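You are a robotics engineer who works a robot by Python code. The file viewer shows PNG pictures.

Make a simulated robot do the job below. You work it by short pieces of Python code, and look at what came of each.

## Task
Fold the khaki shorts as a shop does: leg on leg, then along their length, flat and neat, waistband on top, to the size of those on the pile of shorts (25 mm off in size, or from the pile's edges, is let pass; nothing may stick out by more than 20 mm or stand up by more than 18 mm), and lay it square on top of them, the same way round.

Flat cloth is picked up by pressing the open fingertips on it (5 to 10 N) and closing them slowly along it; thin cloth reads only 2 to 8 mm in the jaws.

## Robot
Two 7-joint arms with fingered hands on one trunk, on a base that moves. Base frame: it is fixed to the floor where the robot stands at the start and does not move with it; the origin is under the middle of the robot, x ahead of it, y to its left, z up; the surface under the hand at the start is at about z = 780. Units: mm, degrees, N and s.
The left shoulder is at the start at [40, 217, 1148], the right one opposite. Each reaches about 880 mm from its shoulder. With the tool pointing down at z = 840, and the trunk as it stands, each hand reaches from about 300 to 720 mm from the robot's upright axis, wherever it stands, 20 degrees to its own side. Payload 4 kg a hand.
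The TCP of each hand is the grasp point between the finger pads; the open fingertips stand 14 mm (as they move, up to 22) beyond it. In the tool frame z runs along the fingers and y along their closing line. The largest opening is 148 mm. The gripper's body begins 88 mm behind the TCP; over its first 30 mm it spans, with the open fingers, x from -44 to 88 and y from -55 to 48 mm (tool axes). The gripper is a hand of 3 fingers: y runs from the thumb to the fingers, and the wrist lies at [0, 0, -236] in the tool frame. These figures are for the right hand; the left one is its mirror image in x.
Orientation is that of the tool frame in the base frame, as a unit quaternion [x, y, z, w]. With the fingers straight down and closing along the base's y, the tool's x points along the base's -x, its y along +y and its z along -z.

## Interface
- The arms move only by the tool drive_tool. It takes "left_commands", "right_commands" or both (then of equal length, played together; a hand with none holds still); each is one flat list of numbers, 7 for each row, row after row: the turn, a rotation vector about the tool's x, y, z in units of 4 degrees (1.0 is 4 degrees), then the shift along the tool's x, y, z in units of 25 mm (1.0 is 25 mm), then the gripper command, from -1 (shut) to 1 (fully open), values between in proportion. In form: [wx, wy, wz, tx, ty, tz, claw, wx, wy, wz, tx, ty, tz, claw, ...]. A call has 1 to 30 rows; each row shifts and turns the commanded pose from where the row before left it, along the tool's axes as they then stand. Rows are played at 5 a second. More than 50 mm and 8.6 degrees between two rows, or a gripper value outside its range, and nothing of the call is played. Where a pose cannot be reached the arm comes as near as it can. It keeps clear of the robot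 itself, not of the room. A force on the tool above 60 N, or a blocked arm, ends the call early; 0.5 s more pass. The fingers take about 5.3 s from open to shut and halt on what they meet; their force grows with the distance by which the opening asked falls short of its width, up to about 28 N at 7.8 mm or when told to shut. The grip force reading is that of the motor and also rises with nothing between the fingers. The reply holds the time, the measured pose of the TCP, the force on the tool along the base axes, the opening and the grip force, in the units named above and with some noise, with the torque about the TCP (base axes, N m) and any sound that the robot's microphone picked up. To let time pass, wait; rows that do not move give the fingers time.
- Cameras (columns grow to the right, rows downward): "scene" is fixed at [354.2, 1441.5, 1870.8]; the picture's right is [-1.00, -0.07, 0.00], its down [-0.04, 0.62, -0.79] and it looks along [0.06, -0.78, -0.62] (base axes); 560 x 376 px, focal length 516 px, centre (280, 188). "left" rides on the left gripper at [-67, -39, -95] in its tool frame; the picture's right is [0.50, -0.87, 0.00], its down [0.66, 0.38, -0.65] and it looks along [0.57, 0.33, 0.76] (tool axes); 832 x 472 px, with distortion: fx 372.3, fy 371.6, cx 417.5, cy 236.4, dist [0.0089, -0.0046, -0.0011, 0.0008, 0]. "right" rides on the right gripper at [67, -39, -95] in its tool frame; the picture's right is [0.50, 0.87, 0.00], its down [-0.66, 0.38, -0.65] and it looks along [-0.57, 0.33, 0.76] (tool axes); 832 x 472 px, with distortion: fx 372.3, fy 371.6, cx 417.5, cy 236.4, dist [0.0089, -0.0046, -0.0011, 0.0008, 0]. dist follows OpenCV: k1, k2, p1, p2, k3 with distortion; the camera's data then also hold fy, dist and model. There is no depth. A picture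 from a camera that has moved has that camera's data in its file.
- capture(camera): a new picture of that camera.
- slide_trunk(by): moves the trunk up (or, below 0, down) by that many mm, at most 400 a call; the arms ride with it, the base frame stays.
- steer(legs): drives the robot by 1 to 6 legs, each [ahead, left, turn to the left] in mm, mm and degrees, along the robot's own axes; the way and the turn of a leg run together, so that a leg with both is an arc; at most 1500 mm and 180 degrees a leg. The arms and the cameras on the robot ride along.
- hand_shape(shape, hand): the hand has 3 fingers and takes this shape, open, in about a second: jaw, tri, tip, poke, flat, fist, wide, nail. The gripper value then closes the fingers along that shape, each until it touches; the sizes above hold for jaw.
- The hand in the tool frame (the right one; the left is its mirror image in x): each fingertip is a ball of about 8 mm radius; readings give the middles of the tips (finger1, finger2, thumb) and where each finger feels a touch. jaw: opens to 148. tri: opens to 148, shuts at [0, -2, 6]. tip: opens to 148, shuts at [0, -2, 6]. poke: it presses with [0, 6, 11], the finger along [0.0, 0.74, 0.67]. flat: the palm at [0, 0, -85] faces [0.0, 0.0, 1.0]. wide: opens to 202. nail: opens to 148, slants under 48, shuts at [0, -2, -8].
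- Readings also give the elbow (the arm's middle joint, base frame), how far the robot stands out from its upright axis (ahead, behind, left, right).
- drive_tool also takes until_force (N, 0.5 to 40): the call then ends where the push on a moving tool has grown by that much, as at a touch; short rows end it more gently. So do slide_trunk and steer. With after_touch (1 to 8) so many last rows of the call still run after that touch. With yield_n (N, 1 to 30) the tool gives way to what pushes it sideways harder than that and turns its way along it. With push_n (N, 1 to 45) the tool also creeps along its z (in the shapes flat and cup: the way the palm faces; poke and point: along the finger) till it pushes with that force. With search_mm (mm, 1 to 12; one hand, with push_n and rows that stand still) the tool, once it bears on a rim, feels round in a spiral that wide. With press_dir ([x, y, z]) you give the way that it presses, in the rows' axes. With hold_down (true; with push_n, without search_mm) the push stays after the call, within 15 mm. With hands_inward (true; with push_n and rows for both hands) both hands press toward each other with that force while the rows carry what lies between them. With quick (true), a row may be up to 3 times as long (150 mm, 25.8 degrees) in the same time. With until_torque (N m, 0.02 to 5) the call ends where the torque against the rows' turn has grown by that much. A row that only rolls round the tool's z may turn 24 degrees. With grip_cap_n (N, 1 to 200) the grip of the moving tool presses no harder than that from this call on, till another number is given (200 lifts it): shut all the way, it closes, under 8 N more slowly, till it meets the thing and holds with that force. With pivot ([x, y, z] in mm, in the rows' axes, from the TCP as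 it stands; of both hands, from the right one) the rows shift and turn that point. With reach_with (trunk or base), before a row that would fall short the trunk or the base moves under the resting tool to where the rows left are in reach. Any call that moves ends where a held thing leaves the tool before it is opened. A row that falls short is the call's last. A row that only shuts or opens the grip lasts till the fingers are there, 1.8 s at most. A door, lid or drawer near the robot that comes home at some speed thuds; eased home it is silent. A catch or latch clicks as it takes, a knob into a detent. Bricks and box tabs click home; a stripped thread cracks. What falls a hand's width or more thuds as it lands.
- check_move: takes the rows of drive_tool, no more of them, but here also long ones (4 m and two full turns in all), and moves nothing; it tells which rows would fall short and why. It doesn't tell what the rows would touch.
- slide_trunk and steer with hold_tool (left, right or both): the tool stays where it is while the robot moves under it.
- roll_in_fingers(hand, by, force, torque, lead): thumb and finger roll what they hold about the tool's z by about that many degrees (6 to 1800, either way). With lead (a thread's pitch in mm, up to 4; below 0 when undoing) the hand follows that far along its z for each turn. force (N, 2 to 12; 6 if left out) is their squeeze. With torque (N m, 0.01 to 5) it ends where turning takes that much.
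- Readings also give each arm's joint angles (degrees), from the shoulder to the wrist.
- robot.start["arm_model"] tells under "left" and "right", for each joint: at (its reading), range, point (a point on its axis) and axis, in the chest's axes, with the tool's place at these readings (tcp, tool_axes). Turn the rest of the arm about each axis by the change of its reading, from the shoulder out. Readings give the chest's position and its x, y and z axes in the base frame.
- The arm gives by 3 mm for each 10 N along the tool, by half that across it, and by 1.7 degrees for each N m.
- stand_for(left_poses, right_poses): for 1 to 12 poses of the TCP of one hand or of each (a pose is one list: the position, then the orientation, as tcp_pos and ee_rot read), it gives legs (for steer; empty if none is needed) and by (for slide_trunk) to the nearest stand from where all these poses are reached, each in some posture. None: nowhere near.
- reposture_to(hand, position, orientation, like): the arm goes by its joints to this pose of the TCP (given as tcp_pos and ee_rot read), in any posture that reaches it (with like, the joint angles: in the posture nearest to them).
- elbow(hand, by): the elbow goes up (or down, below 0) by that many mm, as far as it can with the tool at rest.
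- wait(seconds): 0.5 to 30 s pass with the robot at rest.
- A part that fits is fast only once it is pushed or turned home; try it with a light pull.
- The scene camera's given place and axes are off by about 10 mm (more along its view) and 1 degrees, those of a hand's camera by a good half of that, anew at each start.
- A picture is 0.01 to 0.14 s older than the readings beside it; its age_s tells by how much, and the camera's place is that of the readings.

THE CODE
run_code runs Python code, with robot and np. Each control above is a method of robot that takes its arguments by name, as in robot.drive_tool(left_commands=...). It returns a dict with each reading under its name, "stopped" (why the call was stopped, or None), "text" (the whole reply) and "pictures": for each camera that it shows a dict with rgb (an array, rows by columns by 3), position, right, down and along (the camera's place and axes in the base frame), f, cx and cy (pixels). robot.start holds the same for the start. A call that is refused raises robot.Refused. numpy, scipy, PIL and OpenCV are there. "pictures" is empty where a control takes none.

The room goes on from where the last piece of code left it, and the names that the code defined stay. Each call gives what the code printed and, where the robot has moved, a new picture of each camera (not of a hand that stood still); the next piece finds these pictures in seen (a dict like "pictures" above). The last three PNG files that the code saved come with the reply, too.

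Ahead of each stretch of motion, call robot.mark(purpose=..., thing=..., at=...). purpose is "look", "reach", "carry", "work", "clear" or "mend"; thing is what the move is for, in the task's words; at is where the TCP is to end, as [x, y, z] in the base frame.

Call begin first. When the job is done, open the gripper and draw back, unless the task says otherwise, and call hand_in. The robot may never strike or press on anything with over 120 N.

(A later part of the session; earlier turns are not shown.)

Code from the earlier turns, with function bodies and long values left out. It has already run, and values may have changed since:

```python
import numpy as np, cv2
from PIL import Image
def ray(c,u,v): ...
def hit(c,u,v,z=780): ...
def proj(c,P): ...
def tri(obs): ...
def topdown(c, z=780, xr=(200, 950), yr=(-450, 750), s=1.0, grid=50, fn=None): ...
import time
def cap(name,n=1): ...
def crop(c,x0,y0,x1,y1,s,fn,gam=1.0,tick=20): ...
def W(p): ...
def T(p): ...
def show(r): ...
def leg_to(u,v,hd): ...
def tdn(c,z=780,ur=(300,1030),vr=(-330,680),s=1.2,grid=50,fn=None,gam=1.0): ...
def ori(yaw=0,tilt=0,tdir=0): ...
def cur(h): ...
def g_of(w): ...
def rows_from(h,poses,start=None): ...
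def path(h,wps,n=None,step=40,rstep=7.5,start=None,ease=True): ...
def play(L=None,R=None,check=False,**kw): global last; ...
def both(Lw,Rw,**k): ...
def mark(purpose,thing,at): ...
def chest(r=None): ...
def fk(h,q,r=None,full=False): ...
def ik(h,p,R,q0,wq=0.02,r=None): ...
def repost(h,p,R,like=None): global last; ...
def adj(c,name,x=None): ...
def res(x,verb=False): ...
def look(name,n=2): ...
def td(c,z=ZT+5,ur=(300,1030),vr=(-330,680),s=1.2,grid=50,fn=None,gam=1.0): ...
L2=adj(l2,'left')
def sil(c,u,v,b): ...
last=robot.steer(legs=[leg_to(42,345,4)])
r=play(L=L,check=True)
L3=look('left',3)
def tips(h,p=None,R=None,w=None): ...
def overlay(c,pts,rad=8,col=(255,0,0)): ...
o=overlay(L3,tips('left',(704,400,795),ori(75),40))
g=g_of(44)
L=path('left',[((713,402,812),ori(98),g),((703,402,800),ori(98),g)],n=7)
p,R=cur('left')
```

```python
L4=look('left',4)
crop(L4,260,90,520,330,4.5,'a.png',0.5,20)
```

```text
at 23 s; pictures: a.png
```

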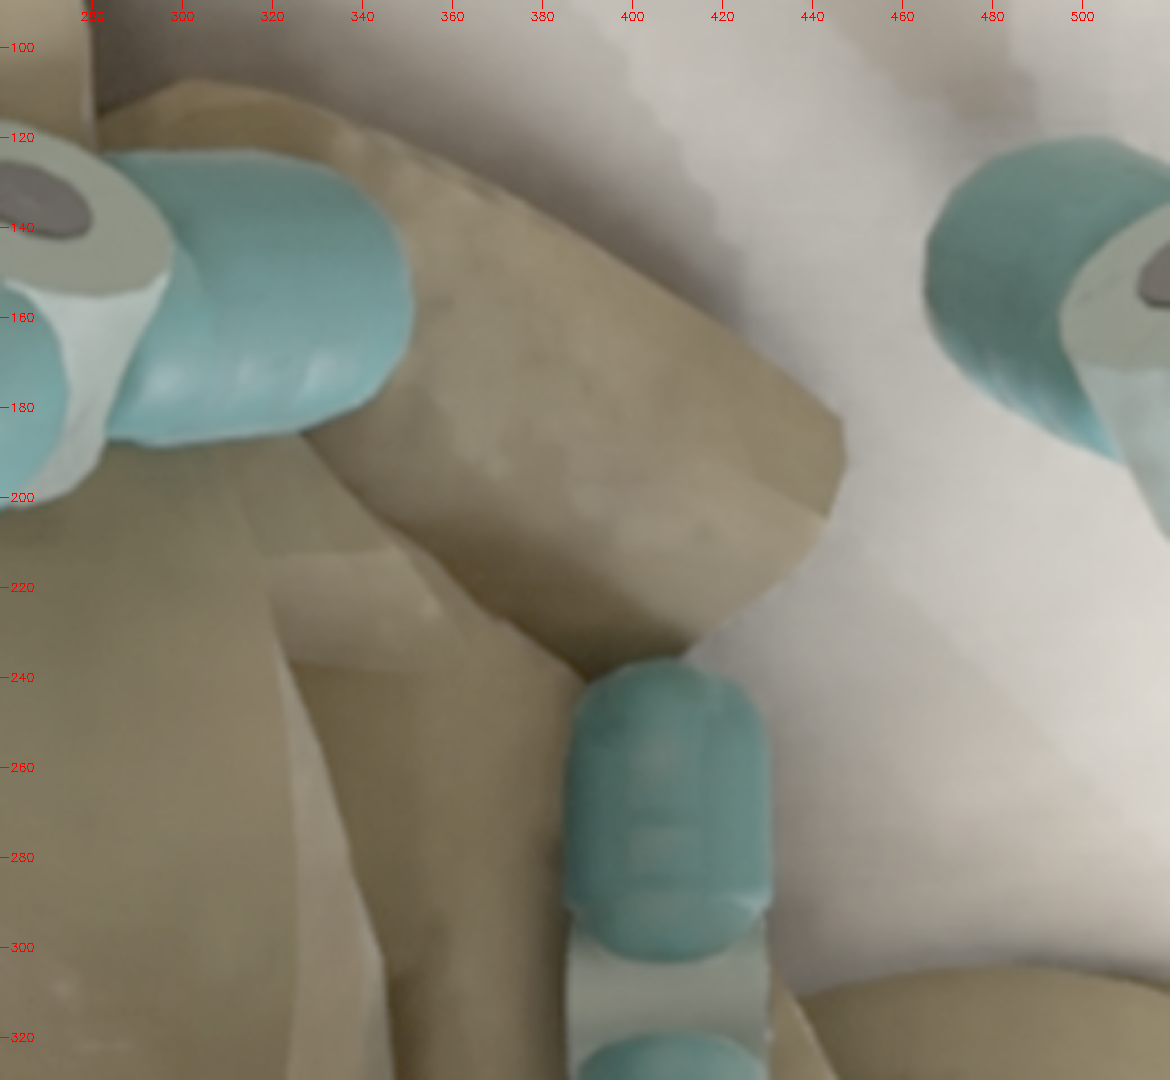

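```python
mark('reach','waistband corner of the khaki shorts',(703,402,795))
p,R=cur('left')
gs=list(np.linspace(g,-1,10)[1:])+[-1]*3
play(L=[(p,R,x) for x in gs],push_n=6)
print(last['left_fingertips'])
mark('work','khaki shorts',(715,415,860))
play(L=path('left',[((715,415,860),None,-1)],n=5))
print(last['left_fingertips'])
```

```text
left uvz [702.2 401.8 793.2] z [-0.  0. -1.] y [-0.99 -0.14  0.  ] F [-4.6  1.3  5.6] w 18.9 g 28.0 q [89.3, 15.4, -119.0, 50.4, -93.8, 79.8, 27.7]
right uvz [ 609.    69.6 1011.2] z [-0. -0. -1.] y [-0.9   0.44 -0.  ] F [ 1.9 -1.9  0.7] w 148.0 g 0.1 q [108.0, 21.7, -106.9, 64.9, -105.0, 107.0, 21.3]
t 26.6 stopped None base [ 39.2 350.7] 3.9 chest z 1148.2
[[-7.4, 4.5, 2.0], [7.4, 3.7, 1.7], [0.1, -11.0, 1.5]]
left uvz [715.2 415.2 856.2] z [-0.  0. -1.] y [-0.99 -0.14  0.  ] F [-3.7  0.3 -2.4] w 18.6 g 27.8 q [95.6, 17.1, -119.3, 51.1, -92.8, 85.9, 23.1]
right uvz [ 609.5   69.6 1011. ] z [-0. -0. -1.] y [-0.9   0.44 -0.  ] F [ 1.4 -1.8  0.9] w 148.0 g 0.0 q [108.1, 21.8, -106.9, 65.1, -105.0, 106.9, 21.4]
t 28.1 stopped None base [ 39.2 350.7] 3.9 chest z 1148.1
[[-8.6, 3.7, 2.1], [7.4, 3.7, 1.7], [-0.2, -10.0, 2.1]]
at 28 s; pictures: scene, left
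```

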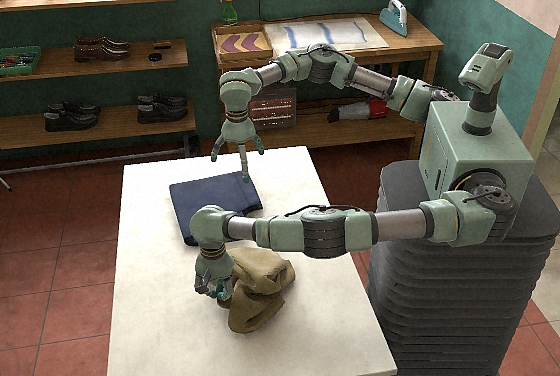

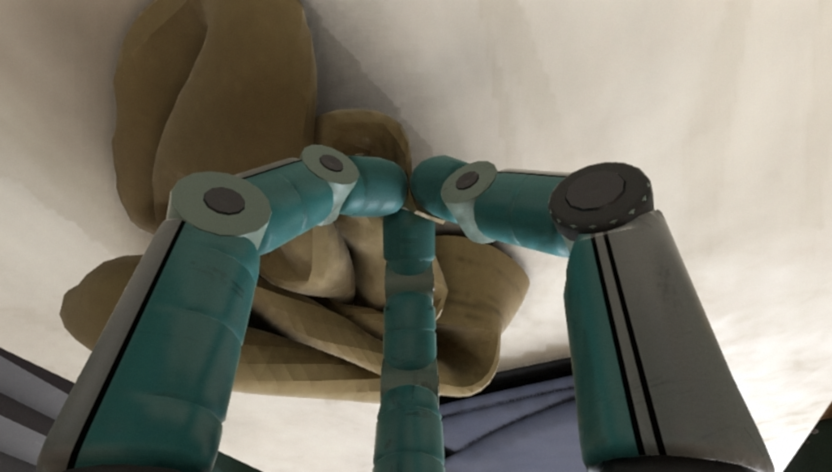

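```python
mark('work','khaki shorts',(590,450,1300))
L=path('left',[((690,440,1020),ori(95,8,0),-1),((590,450,1300),ori(90,25,0),-1)],step=30)
r=play(L=L,check=True)
if 'every row' in r['text']: play(L=L); print(last['left_fingertips'])
```

```text
every row is in reach
left fingertips at the last pose, as now bent (base frame): [[447.0, 593.0, 1296.0], [452.0, 578.0, 1296.0], [462.0, 589.0, 1302.0]]
left uvz [ 588.   449.1 1299.8] z [ 0.42  0.01 -0.91] y [-0.91 -0.   -0.42] F [-3.2  1.2 -5. ] w 18.6 g 28.1 q [150.0, 27.9, -117.8, 82.7, -96.3, 108.3, 21.5]
right uvz [ 609.3   69.8 1010.9] z [-0. -0. -1.] y [-0.9   0.44 -0.  ] F [ 1.8 -1.8  0.7] w 148.0 g 0.0 q [107.9, 21.6, -106.9, 64.8, -105.0, 106.9, 21.2]
t 32.3 stopped None base [ 39.2 350.7] 3.9 chest z 1148.8
[[-6.9, 4.6, 2.0], [7.4, 3.7, 1.7], [-0.2, -10.0, 2.1]]
at 32 s; pictures: scene, left
```

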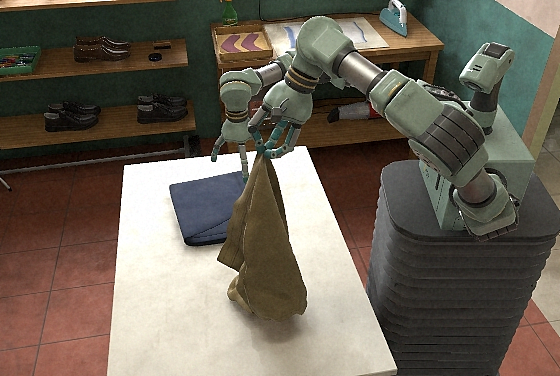

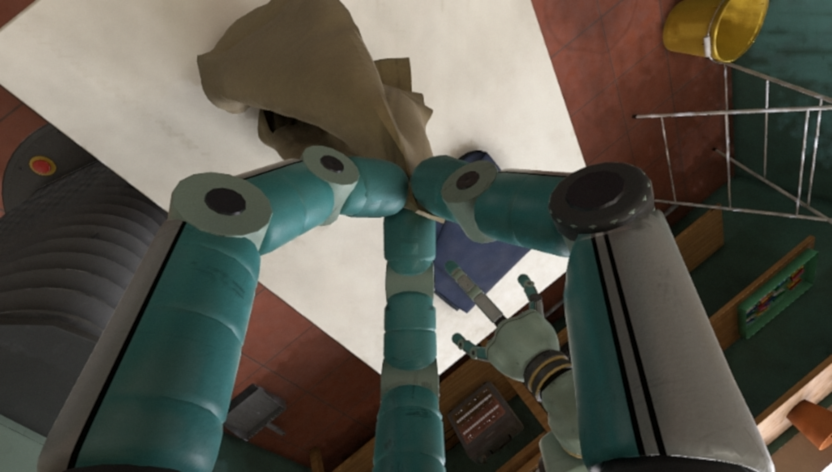

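```python
mark('work','khaki shorts',(588,449,1470))
last=robot.slide_trunk(by=170); show(last)
last=robot.wait(seconds=1.0)
SC=look('scene',3); Lc=look('left',2); Rc=look('right',2)
crop(SC,170,60,350,340,3.5,'a.png',0.7,20)
```

```text
left uvz [ 589.   449.8 1469.9] z [ 0.43  0.   -0.9 ] y [-0.9  -0.   -0.43] F [-4.1  1.  -5.1] w 18.4 g 28.3 q [150.2, 28.1, -117.8, 83.2, -96.3, 107.9, 22.0]
right uvz [ 610.5   70.2 1180.4] z [-0. -0. -1.] y [-0.9   0.44  0.  ] F [ 1.5 -1.5  0.9] w 148.0 g 0.0 q [107.8, 21.7, -106.7, 64.9, -105.2, 107.0, 21.3]
t 35.4 stopped None base [ 39.2 350.7] 3.9 chest z 1318.8
at 37 s; pictures: scene, right, left, a.png
```

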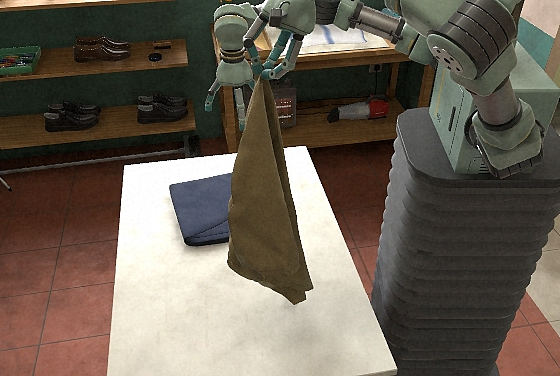

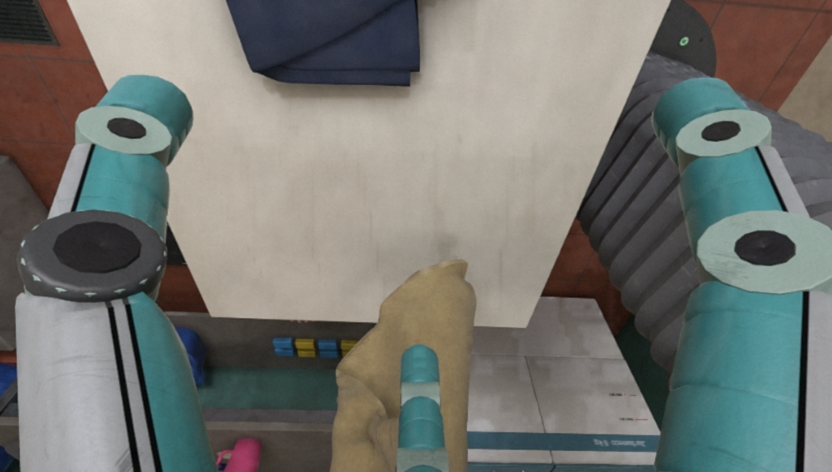

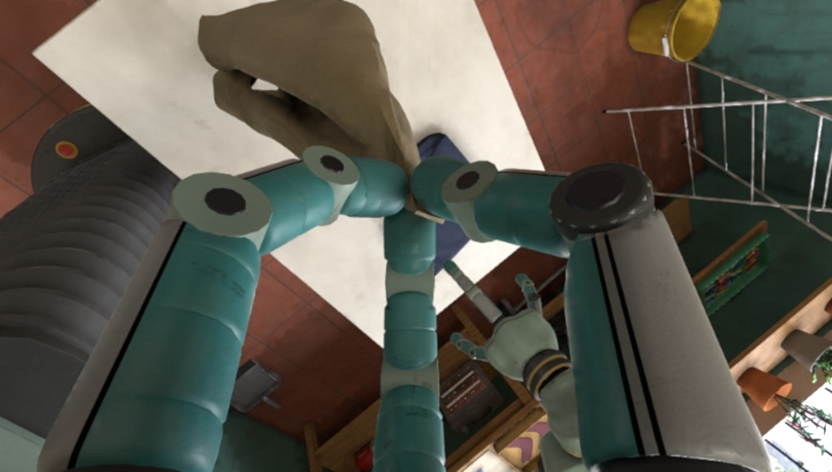

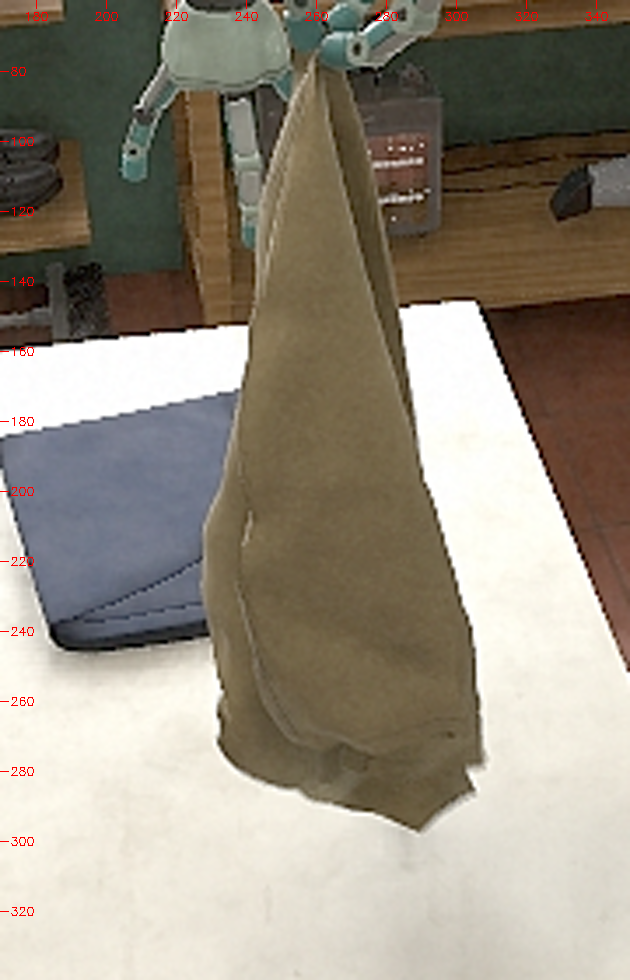

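```python
mark('reach','other waistband corner of the khaki shorts',(600,190,1140))
Rr=path('right',[((600,190,1140),ori(90,60,90),g_of(90))],n=12)
r=play(R=Rr,check=True)
if 'every row' in r['text']:
    play(R=Rr); last=robot.wait(seconds=2.0)
SC=look('scene',3); Lc=look('left',2); Rc=look('right',2)
crop(SC,170,60,350,340,3.5,'a.png',0.7,20)
```

```text
every row is in reach
right fingertips at the last pose, as now bent (base frame): [[498.0, 299.0, 1076.0], [480.0, 368.0, 1199.0], [608.0, 365.0, 1138.0]]
left uvz [ 588.3  448.7 1471. ] z [ 0.43  0.   -0.9 ] y [-0.9  -0.   -0.43] F [-3.9  1.4 -5.1] w 18.4 g 27.5 q [150.2, 28.0, -117.8, 83.0, -96.3, 108.0, 21.8]
right uvz [ 599.7  189.2 1140.8] z [ 0.    0.87 -0.5 ] y [-1.    0.01  0.  ] F [ 1.  -2.5  2. ] w 86.7 g 0.0 q [76.8, 30.6, -74.0, 65.5, -72.3, 86.4, -10.6]
t 40.5 stopped None base [ 39.2 350.7] 3.9 chest z 1318.7
at 43 s; pictures: scene, right, a.png
```

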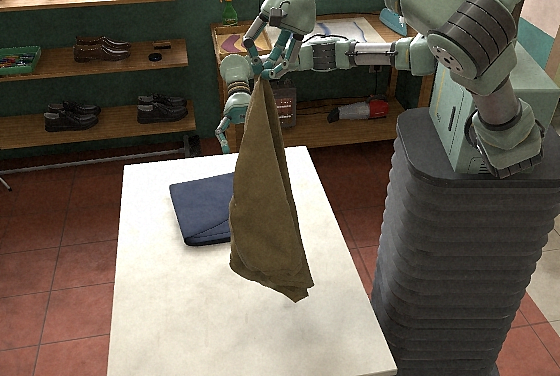

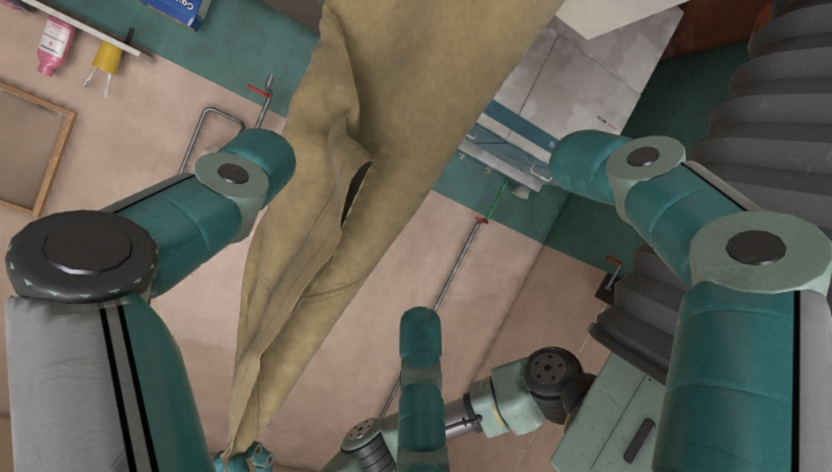

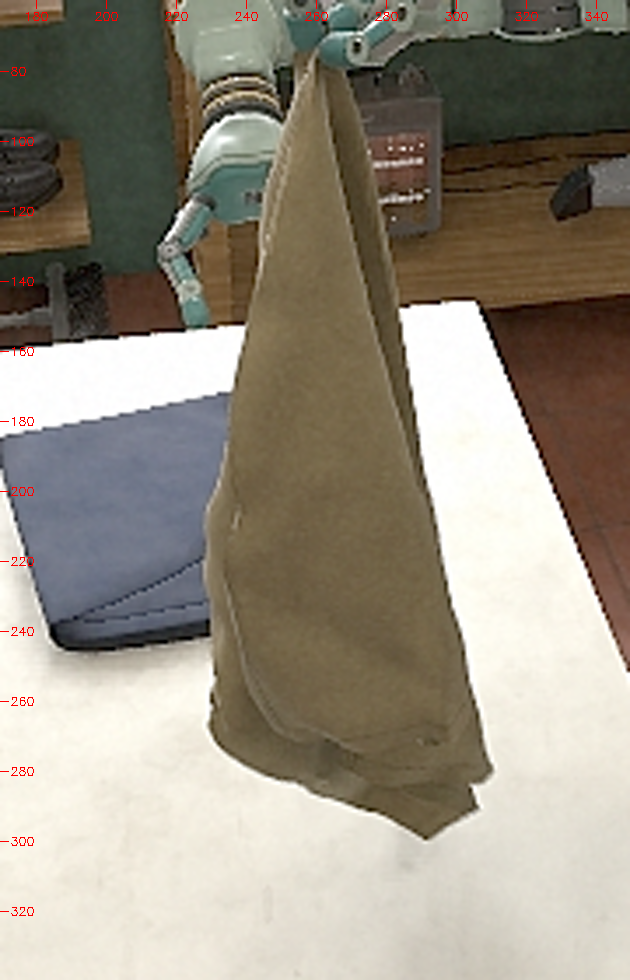

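```python
def virt(c,along,up=(0,0,1),f=900,size=(900,1000),fn=None,gam=1):
    a=np.array(along,float); a/=np.linalg.norm(a); r=np.cross(a,up); r/=np.linalg.norm(r); d=np.cross(a,r)
    X,Y=np.meshgrid(np.arange(size[0])-size[0]/2,np.arange(size[1])-size[1]/2)
    P=c['position']+a*f+X[...,None]*r+Y[...,None]*d
    uv=proj(c,P).astype(np.float32)
    o=cv2.remap(np.ascontiguousarray(c['rgb']),uv[...,0],uv[...,1],cv2.INTER_CUBIC)
    o=(255*(o/255.)**gam).astype(np.uint8)
    if fn: Image.fromarray(o).save(fn)
    return dict(position=c['position'],right=r,down=d,along=a,f=f,cx=size[0]/2,cy=size[1]/2,rgb=o)
ims=[]
for i in range(5):
    r=robot.capture(camera='right'); c=adj(r['pictures']['right'],'right'); print(r.get('clock'))
    ims.append(crop(c,280,90,420,280,2,None,0.9,20))
Image.fromarray(np.hstack(ims)).save('a.png')
R5=c
virt(R5,ray(R5,340,230),fn='b.png',f=900)
print(R5['position'],hit(R5,372,162,1130),ray(R5,372,162))
```

```text
None
None
None
None
None
[ 643.47911431   73.64886127 1128.17623138] [ 653.57831453    6.17687374 1130.        ] [-0.14797797  0.98862957 -0.02672267]
at 46 s; pictures: a.png, b.png
```

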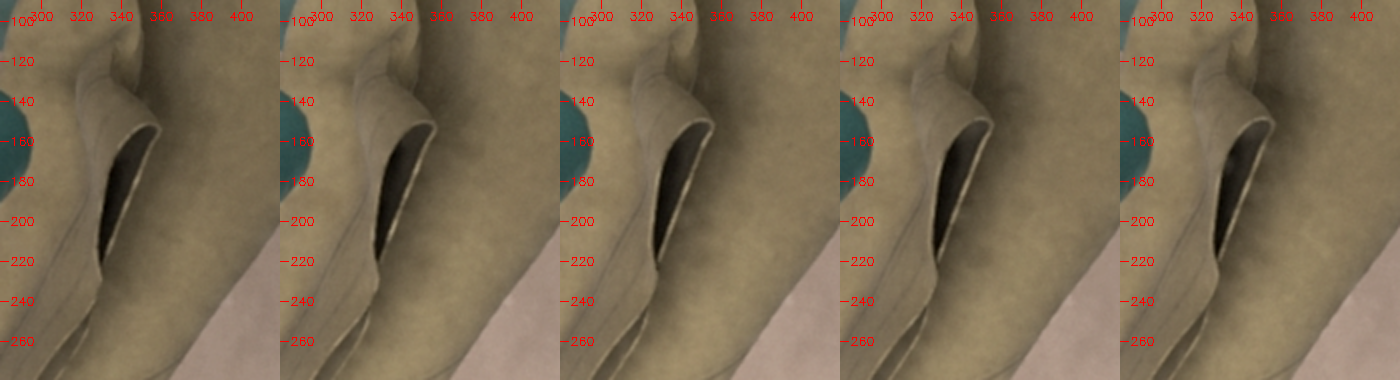

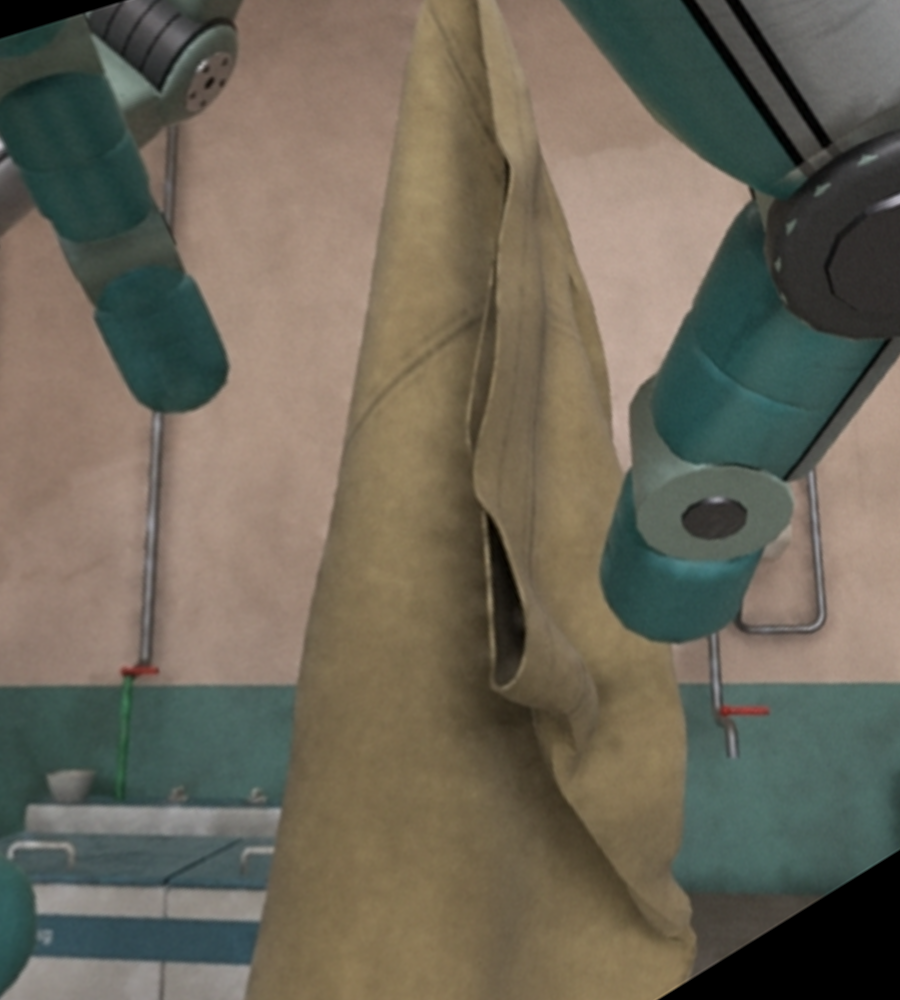

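```python
last=robot.wait(seconds=2.0)
R5=look('right',1); SC5=look('scene',1); L5=look('left',1)
def oh(az,tilt=90):   # fingers toward azimuth az, thumb on the right of it
    return ori(az,tilt,az)
mark('reach','other waistband corner of the khaki shorts',(555,280,1150))
Rr=path('right',[((555,280,1150),oh(62,85),g_of(64))],n=8)
r=play(R=Rr,check=True)
if 'every row' in r['text']: play(R=Rr)
R6=look('right',1)
a=crop(R5,260,60,460,300,3.5,None,0.9,20); b=crop(R6,280,40,480,280,3.5,None,0.9,20)
Image.fromarray(np.hstack([a,b])).save('a.png')
```

```text
every row is in reach
right fingertips at the last pose, as now bent (base frame): [[438.0, 422.0, 1105.0], [439.0, 430.0, 1195.0], [515.0, 409.0, 1150.0]]
left uvz [ 588.4  448.8 1470.9] z [ 0.43  0.   -0.9 ] y [-0.9  -0.   -0.43] F [-3.7  0.2 -5.5] w 18.4 g 27.8 q [150.1, 27.9, -117.8, 82.9, -96.3, 108.0, 21.8]
right uvz [ 553.6  280.6 1150.3] z [ 0.46  0.88 -0.09] y [-0.89  0.46  0.  ] F [ 0.7 -1.5  1.2] w 64.3 g 0.0 q [54.3, 39.4, -66.9, 108.4, -76.4, 19.3, 40.6]
t 52.2 stopped None base [ 39.2 350.7] 3.9 chest z 1318.7
at 52 s; pictures: scene, right, a.png
```

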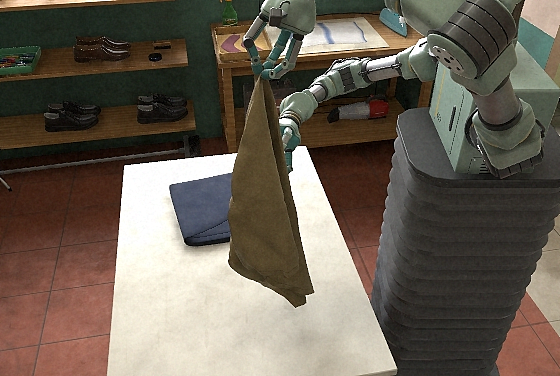

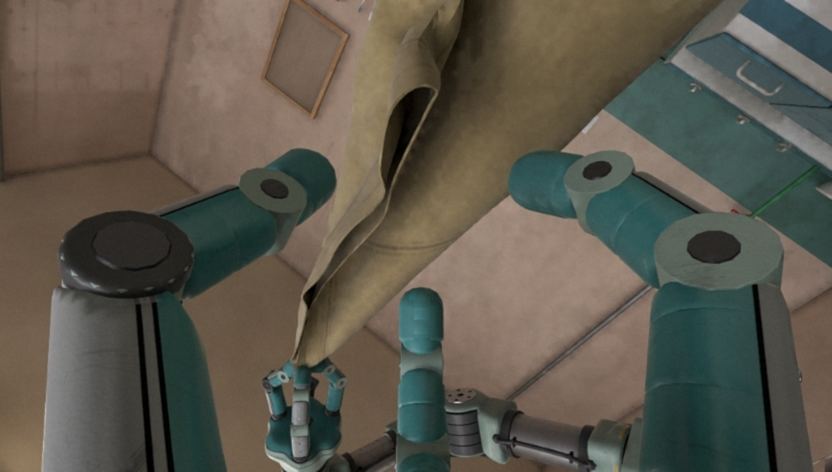

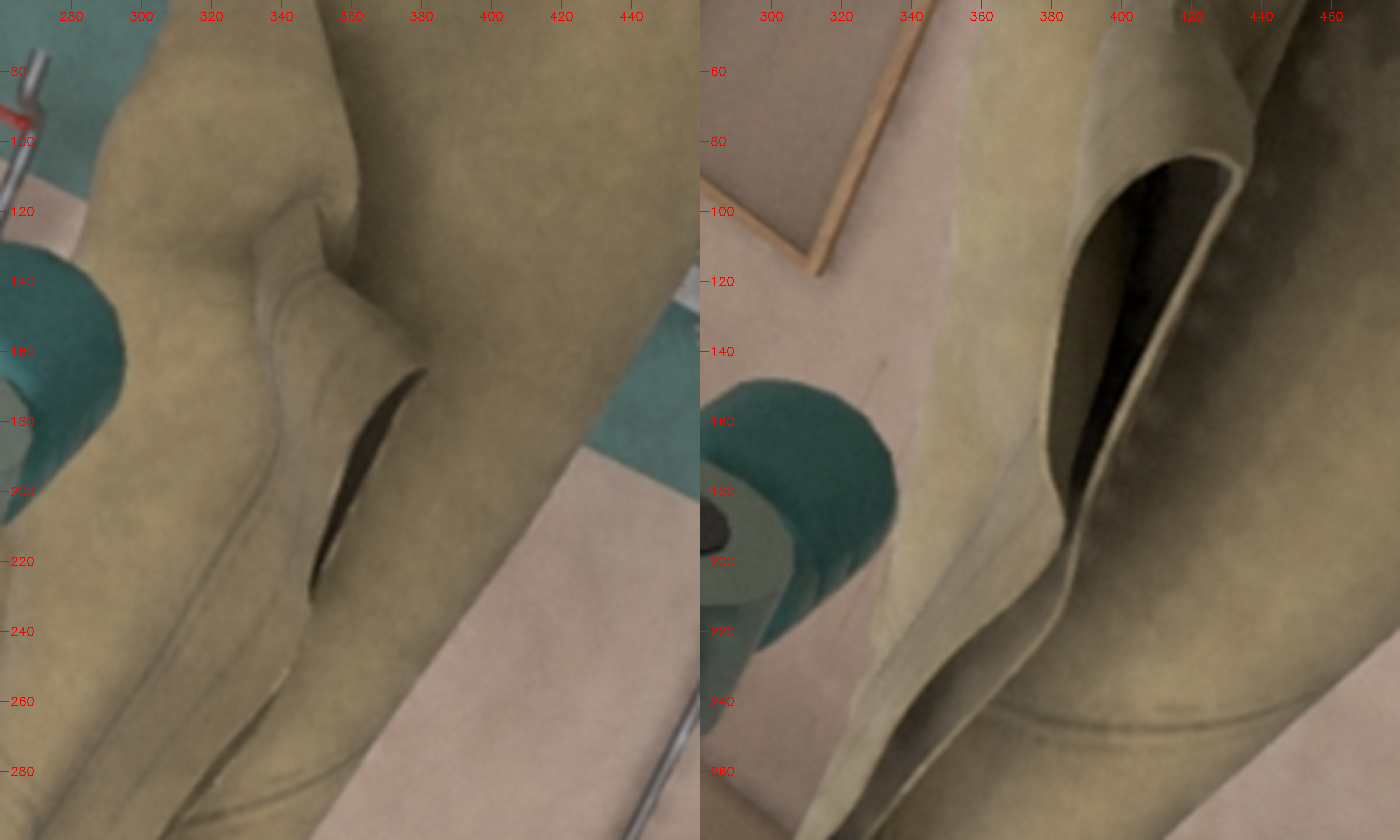

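```python
print(tri([(R5,382,165),(R6,433,88)]))
print(tri([(R5,348,232),(R6,384,208)]))
print('band base',tri([(R5,353,137),(R6,417,45)]))
ims=[]
for i in range(7):
    c=look('right',1); ims.append(crop(c,350,20,490,240,1.5,None,0.9,20)); time.sleep(0.3)
Image.fromarray(np.hstack(ims)).save('a.png')
R6b=c
Lc=look('left',1); crop(Lc,180,0,480,240,4,'b.png',0.7)
virt(c,ray(c,410,130),fn='c.png',f=700)
```

```text
(array([ 594.94952361,  345.7442725 , 1120.31391136]), [0.8750433433909565, 0.8750433433911667])
(array([ 590.55142643,  349.96986605, 1181.43031962]), [8.157775861347488, 8.157775861347378])
band base (array([ 619.62997815,  368.17900663, 1111.36066604]), [1.7055106849520973, 1.7055106849524209])
at 55 s; pictures: a.png, b.png, c.png
```

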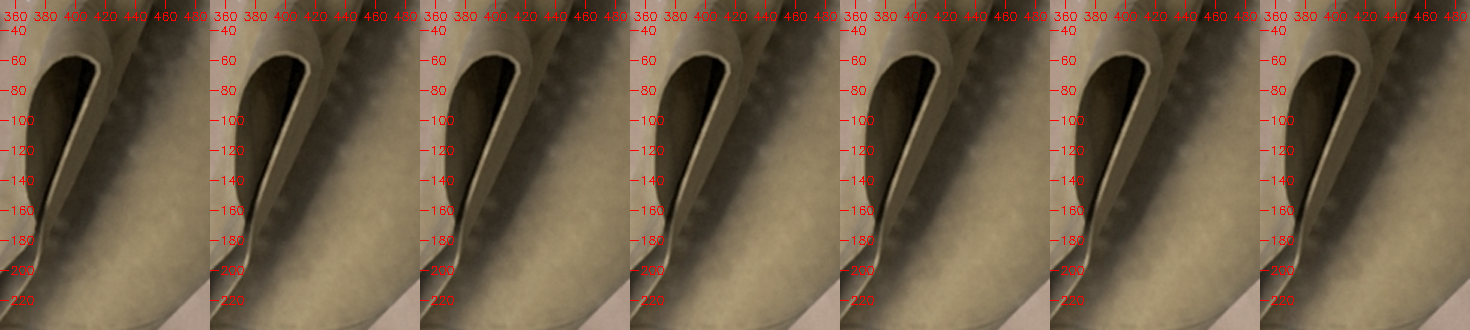

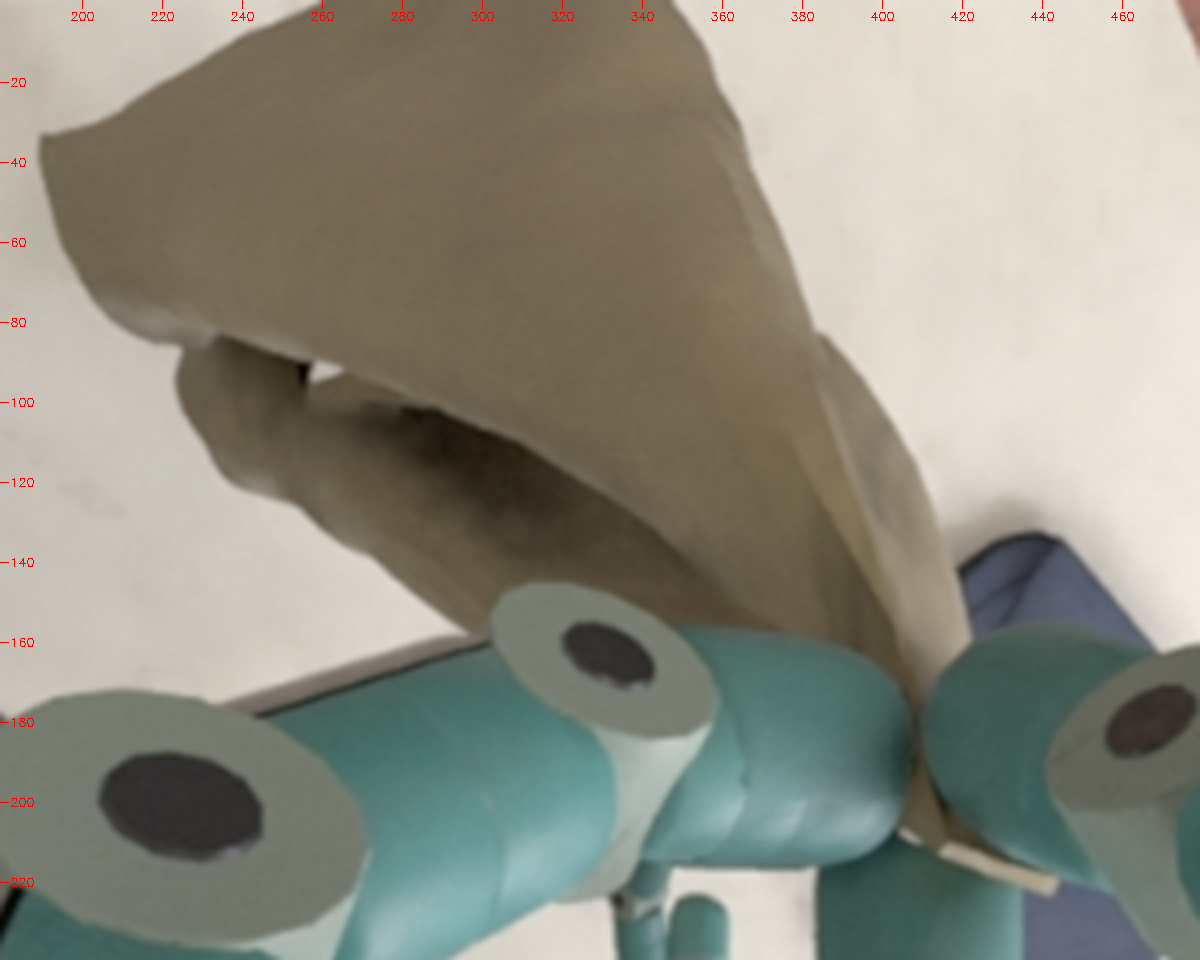

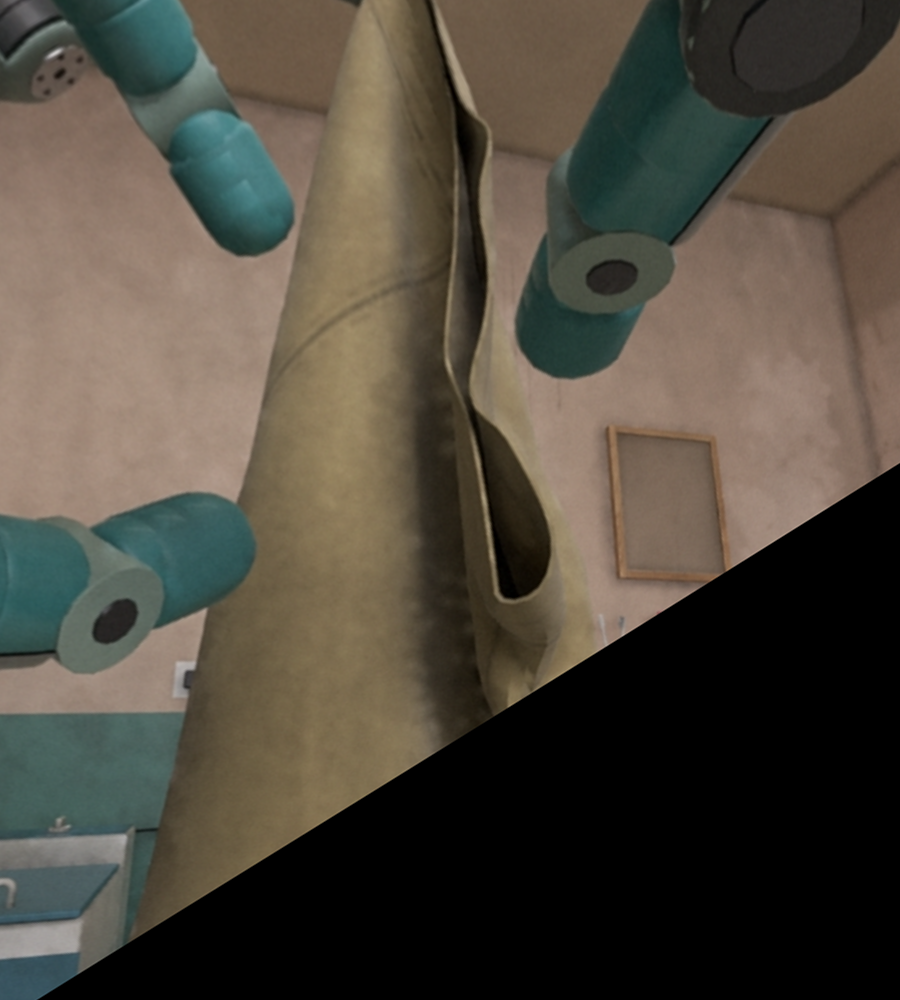

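```python
R6b=look('right',1)
d=ray(R6b,413,62); P=R6b['position']+d*((np.array([595,346,1120])-R6b['position'])@d); print(P,d)
print(tri([(R6b,413,62),(R5,382,165)]), tri([(R6b,413,62),(R5,357,150)]))
print(proj(R6b,cur('left')[0]),proj(R6,cur('left')[0]))
a=crop(R6,260,20,480,440,2.2,None,0.9,20); b=crop(R6b,260,20,480,440,2.2,None,0.9,20)
Image.fromarray(np.hstack([a,b])).save('a.png')
```

```text
[ 607.21610349  342.14472493 1116.70139277] [0.33210948 0.93284264 0.13967069]
(array([ 600.06023011,  324.85736299, 1117.15580241]), [3.2019415039256516, 3.201941503925605]) (array([ 613.98725379,  360.0503025 , 1118.40936018]), [1.0506145553962398, 1.0506145553965855])
[303.72503393 366.97264113] [303.85678543 366.84055653]
at 55 s; pictures: a.png
```

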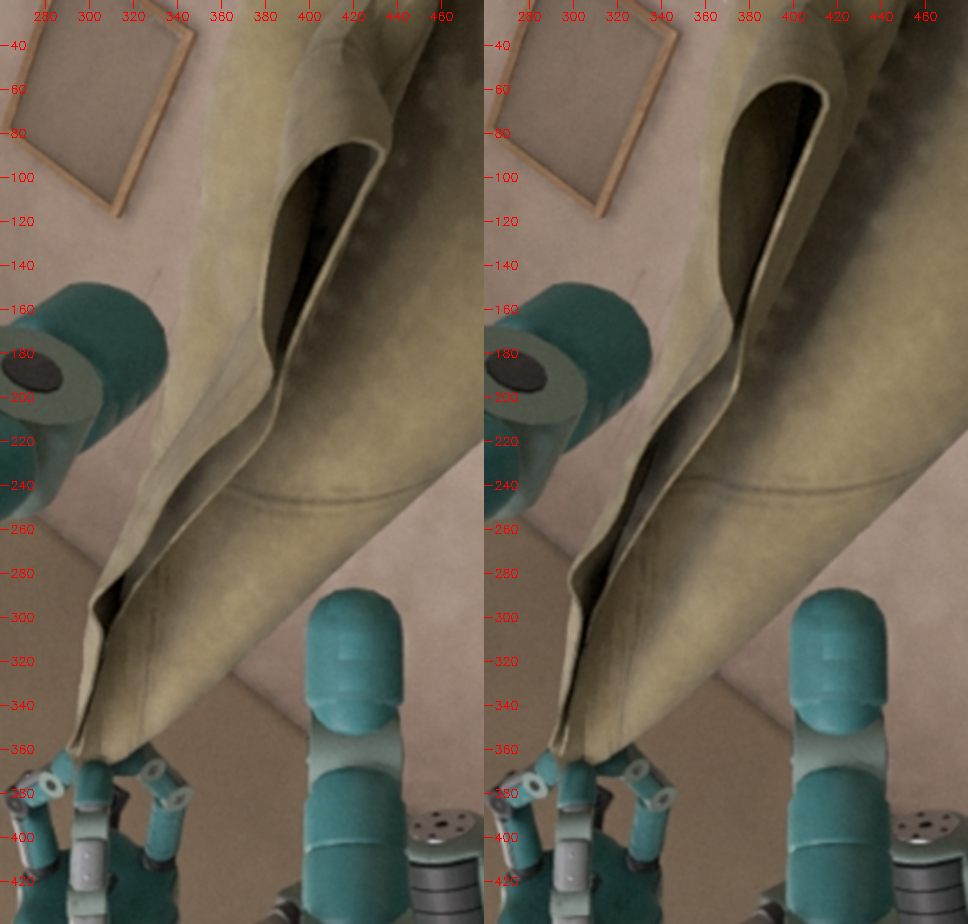

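```python
az=np.radians(63); a3=np.array([np.cos(az),np.sin(az),0])
C=np.array([610,350,1117.])
tg=C-35*a3+[0,0,18]
mark('reach','other waistband corner of the khaki shorts',tg)
play(R=path('right',[(tg,oh(63,87),g_of(60))],n=4))
last=robot.wait(seconds=1.0)
R7=look('right',1); time.sleep(.7); R7b=look('right',1)
a=crop(R7,280,40,540,330,2.6,None,0.8,20); b=crop(R7b,280,40,540,330,2.6,None,0.8,20)
Image.fromarray(np.hstack([a,b])).save('a.png')
```

```text
left uvz [ 588.7  449.5 1470.8] z [ 0.43  0.   -0.9 ] y [-0.9  -0.   -0.43] F [-3.5  0.4 -4.9] w 18.4 g 27.7 q [150.1, 27.9, -117.8, 82.9, -96.3, 108.0, 21.8]
right uvz [ 594.2  319.8 1135.4] z [ 0.46  0.89 -0.05] y [-0.89  0.46 -0.  ] F [ 0.2 -1.1  1.1] w 59.7 g 0.1 q [51.6, 29.1, -63.1, 97.3, -73.1, 23.0, 29.8]
t 56.4 stopped None base [ 39.2 350.7] 3.9 chest z 1318.7
at 59 s; pictures: scene, right, a.png
```

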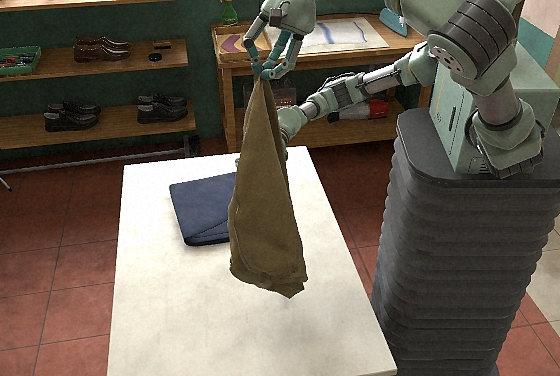

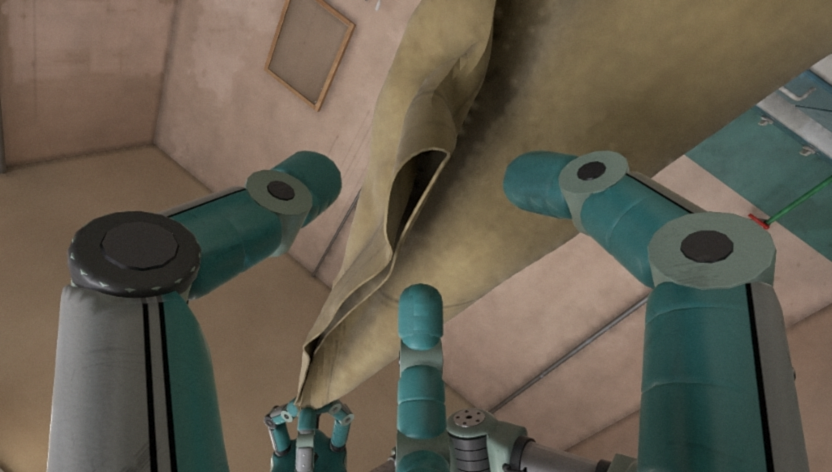

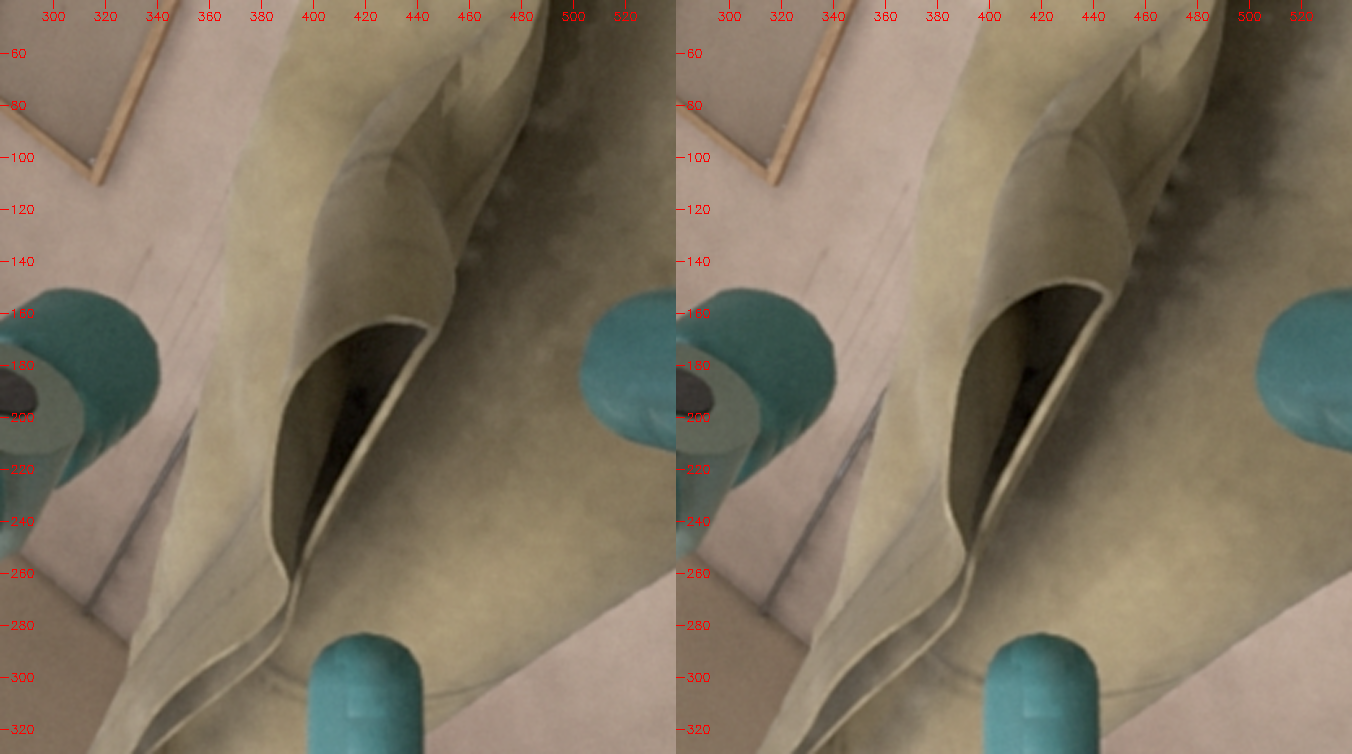

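```python
Rc=seen['right']; Rc=adj(Rc,'right')
for c,uv in ((R7,(444,166)),(R7b,(444,152)),(Rc,(447,152))):
    print(hit(c,*uv,1118).round(1),hit(c,*uv,1121).round(1),tri([(c,*uv),(R6b,413,62)]))
print(tri([(R7b,391,254),(R6b,374,168)]))
print(cur('right')[0], tips('right').round(1))
```

```text
[ 604.4  337.9 1118. ] [ 605.4  346.2 1121. ] (array([ 603.34512676,  330.72625585, 1115.18199176]), [0.25615541607542436, 0.25615541607547915])
[ 609.1  350.2 1118. ] [ 610.5  359.3 1121. ] (array([ 608.91385557,  347.44797357, 1117.29861722]), [0.2583112347224108, 0.25831123472259077])
[ 608.5  352.4 1118. ] [ 609.8  361.6 1121. ] (array([ 608.18463825,  346.46031307, 1116.72636895]), [0.7953259988590838, 0.795325998859128])
(array([ 603.63853947,  357.52781044, 1175.98773789]), [0.09560439745510158, 0.09560439745524997])
[ 593.9544422   319.97620317 1135.5       ] [[ 579.6  332.5 1102.1]
 [ 580.6  335.7 1168.8]
 [ 630.7  306.9 1135.3]]
at 59 s; pictures: none, as the robot has not moved
```

```python
tg=np.array([617,362,1137.])
mark('reach','other waistband corner of the khaki shorts',tg)
Rr=path('right',[(tg,oh(62,87),g_of(56))],n=5)
Rr+=[(tg,oh(62,87),x) for x in list(np.linspace(g_of(56),-1,10)[1:])+[-1]*3]
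play(R=Rr); print(last['right_fingertips'])
R8=look('right',2); crop(R8,280,60,560,330,4,'a.png',0.7,20)
```

```text
left uvz [ 588.6  449.6 1470.8] z [ 0.42  0.   -0.91] y [-0.91 -0.   -0.42] F [-3.4  1.  -5.8] w 18.4 g 28.1 q [150.2, 27.9, -117.8, 82.9, -96.3, 108.0, 21.8]
right uvz [ 617.9  362.2 1136.6] z [ 0.47  0.88 -0.05] y [-0.88  0.47  0.  ] F [ 0.6 -1.   1.3] w 15.1 g 27.6 q [55.0, 22.7, -66.9, 91.9, -75.7, 19.0, 34.4]
t 63.8 stopped None base [ 39.2 350.7] 3.9 chest z 1318.7
[[6.7, 3.3, 0.8], [-4.3, 5.4, 2.0], [-0.8, -10.7, 2.5]]
at 64 s; pictures: scene, right, a.png
```

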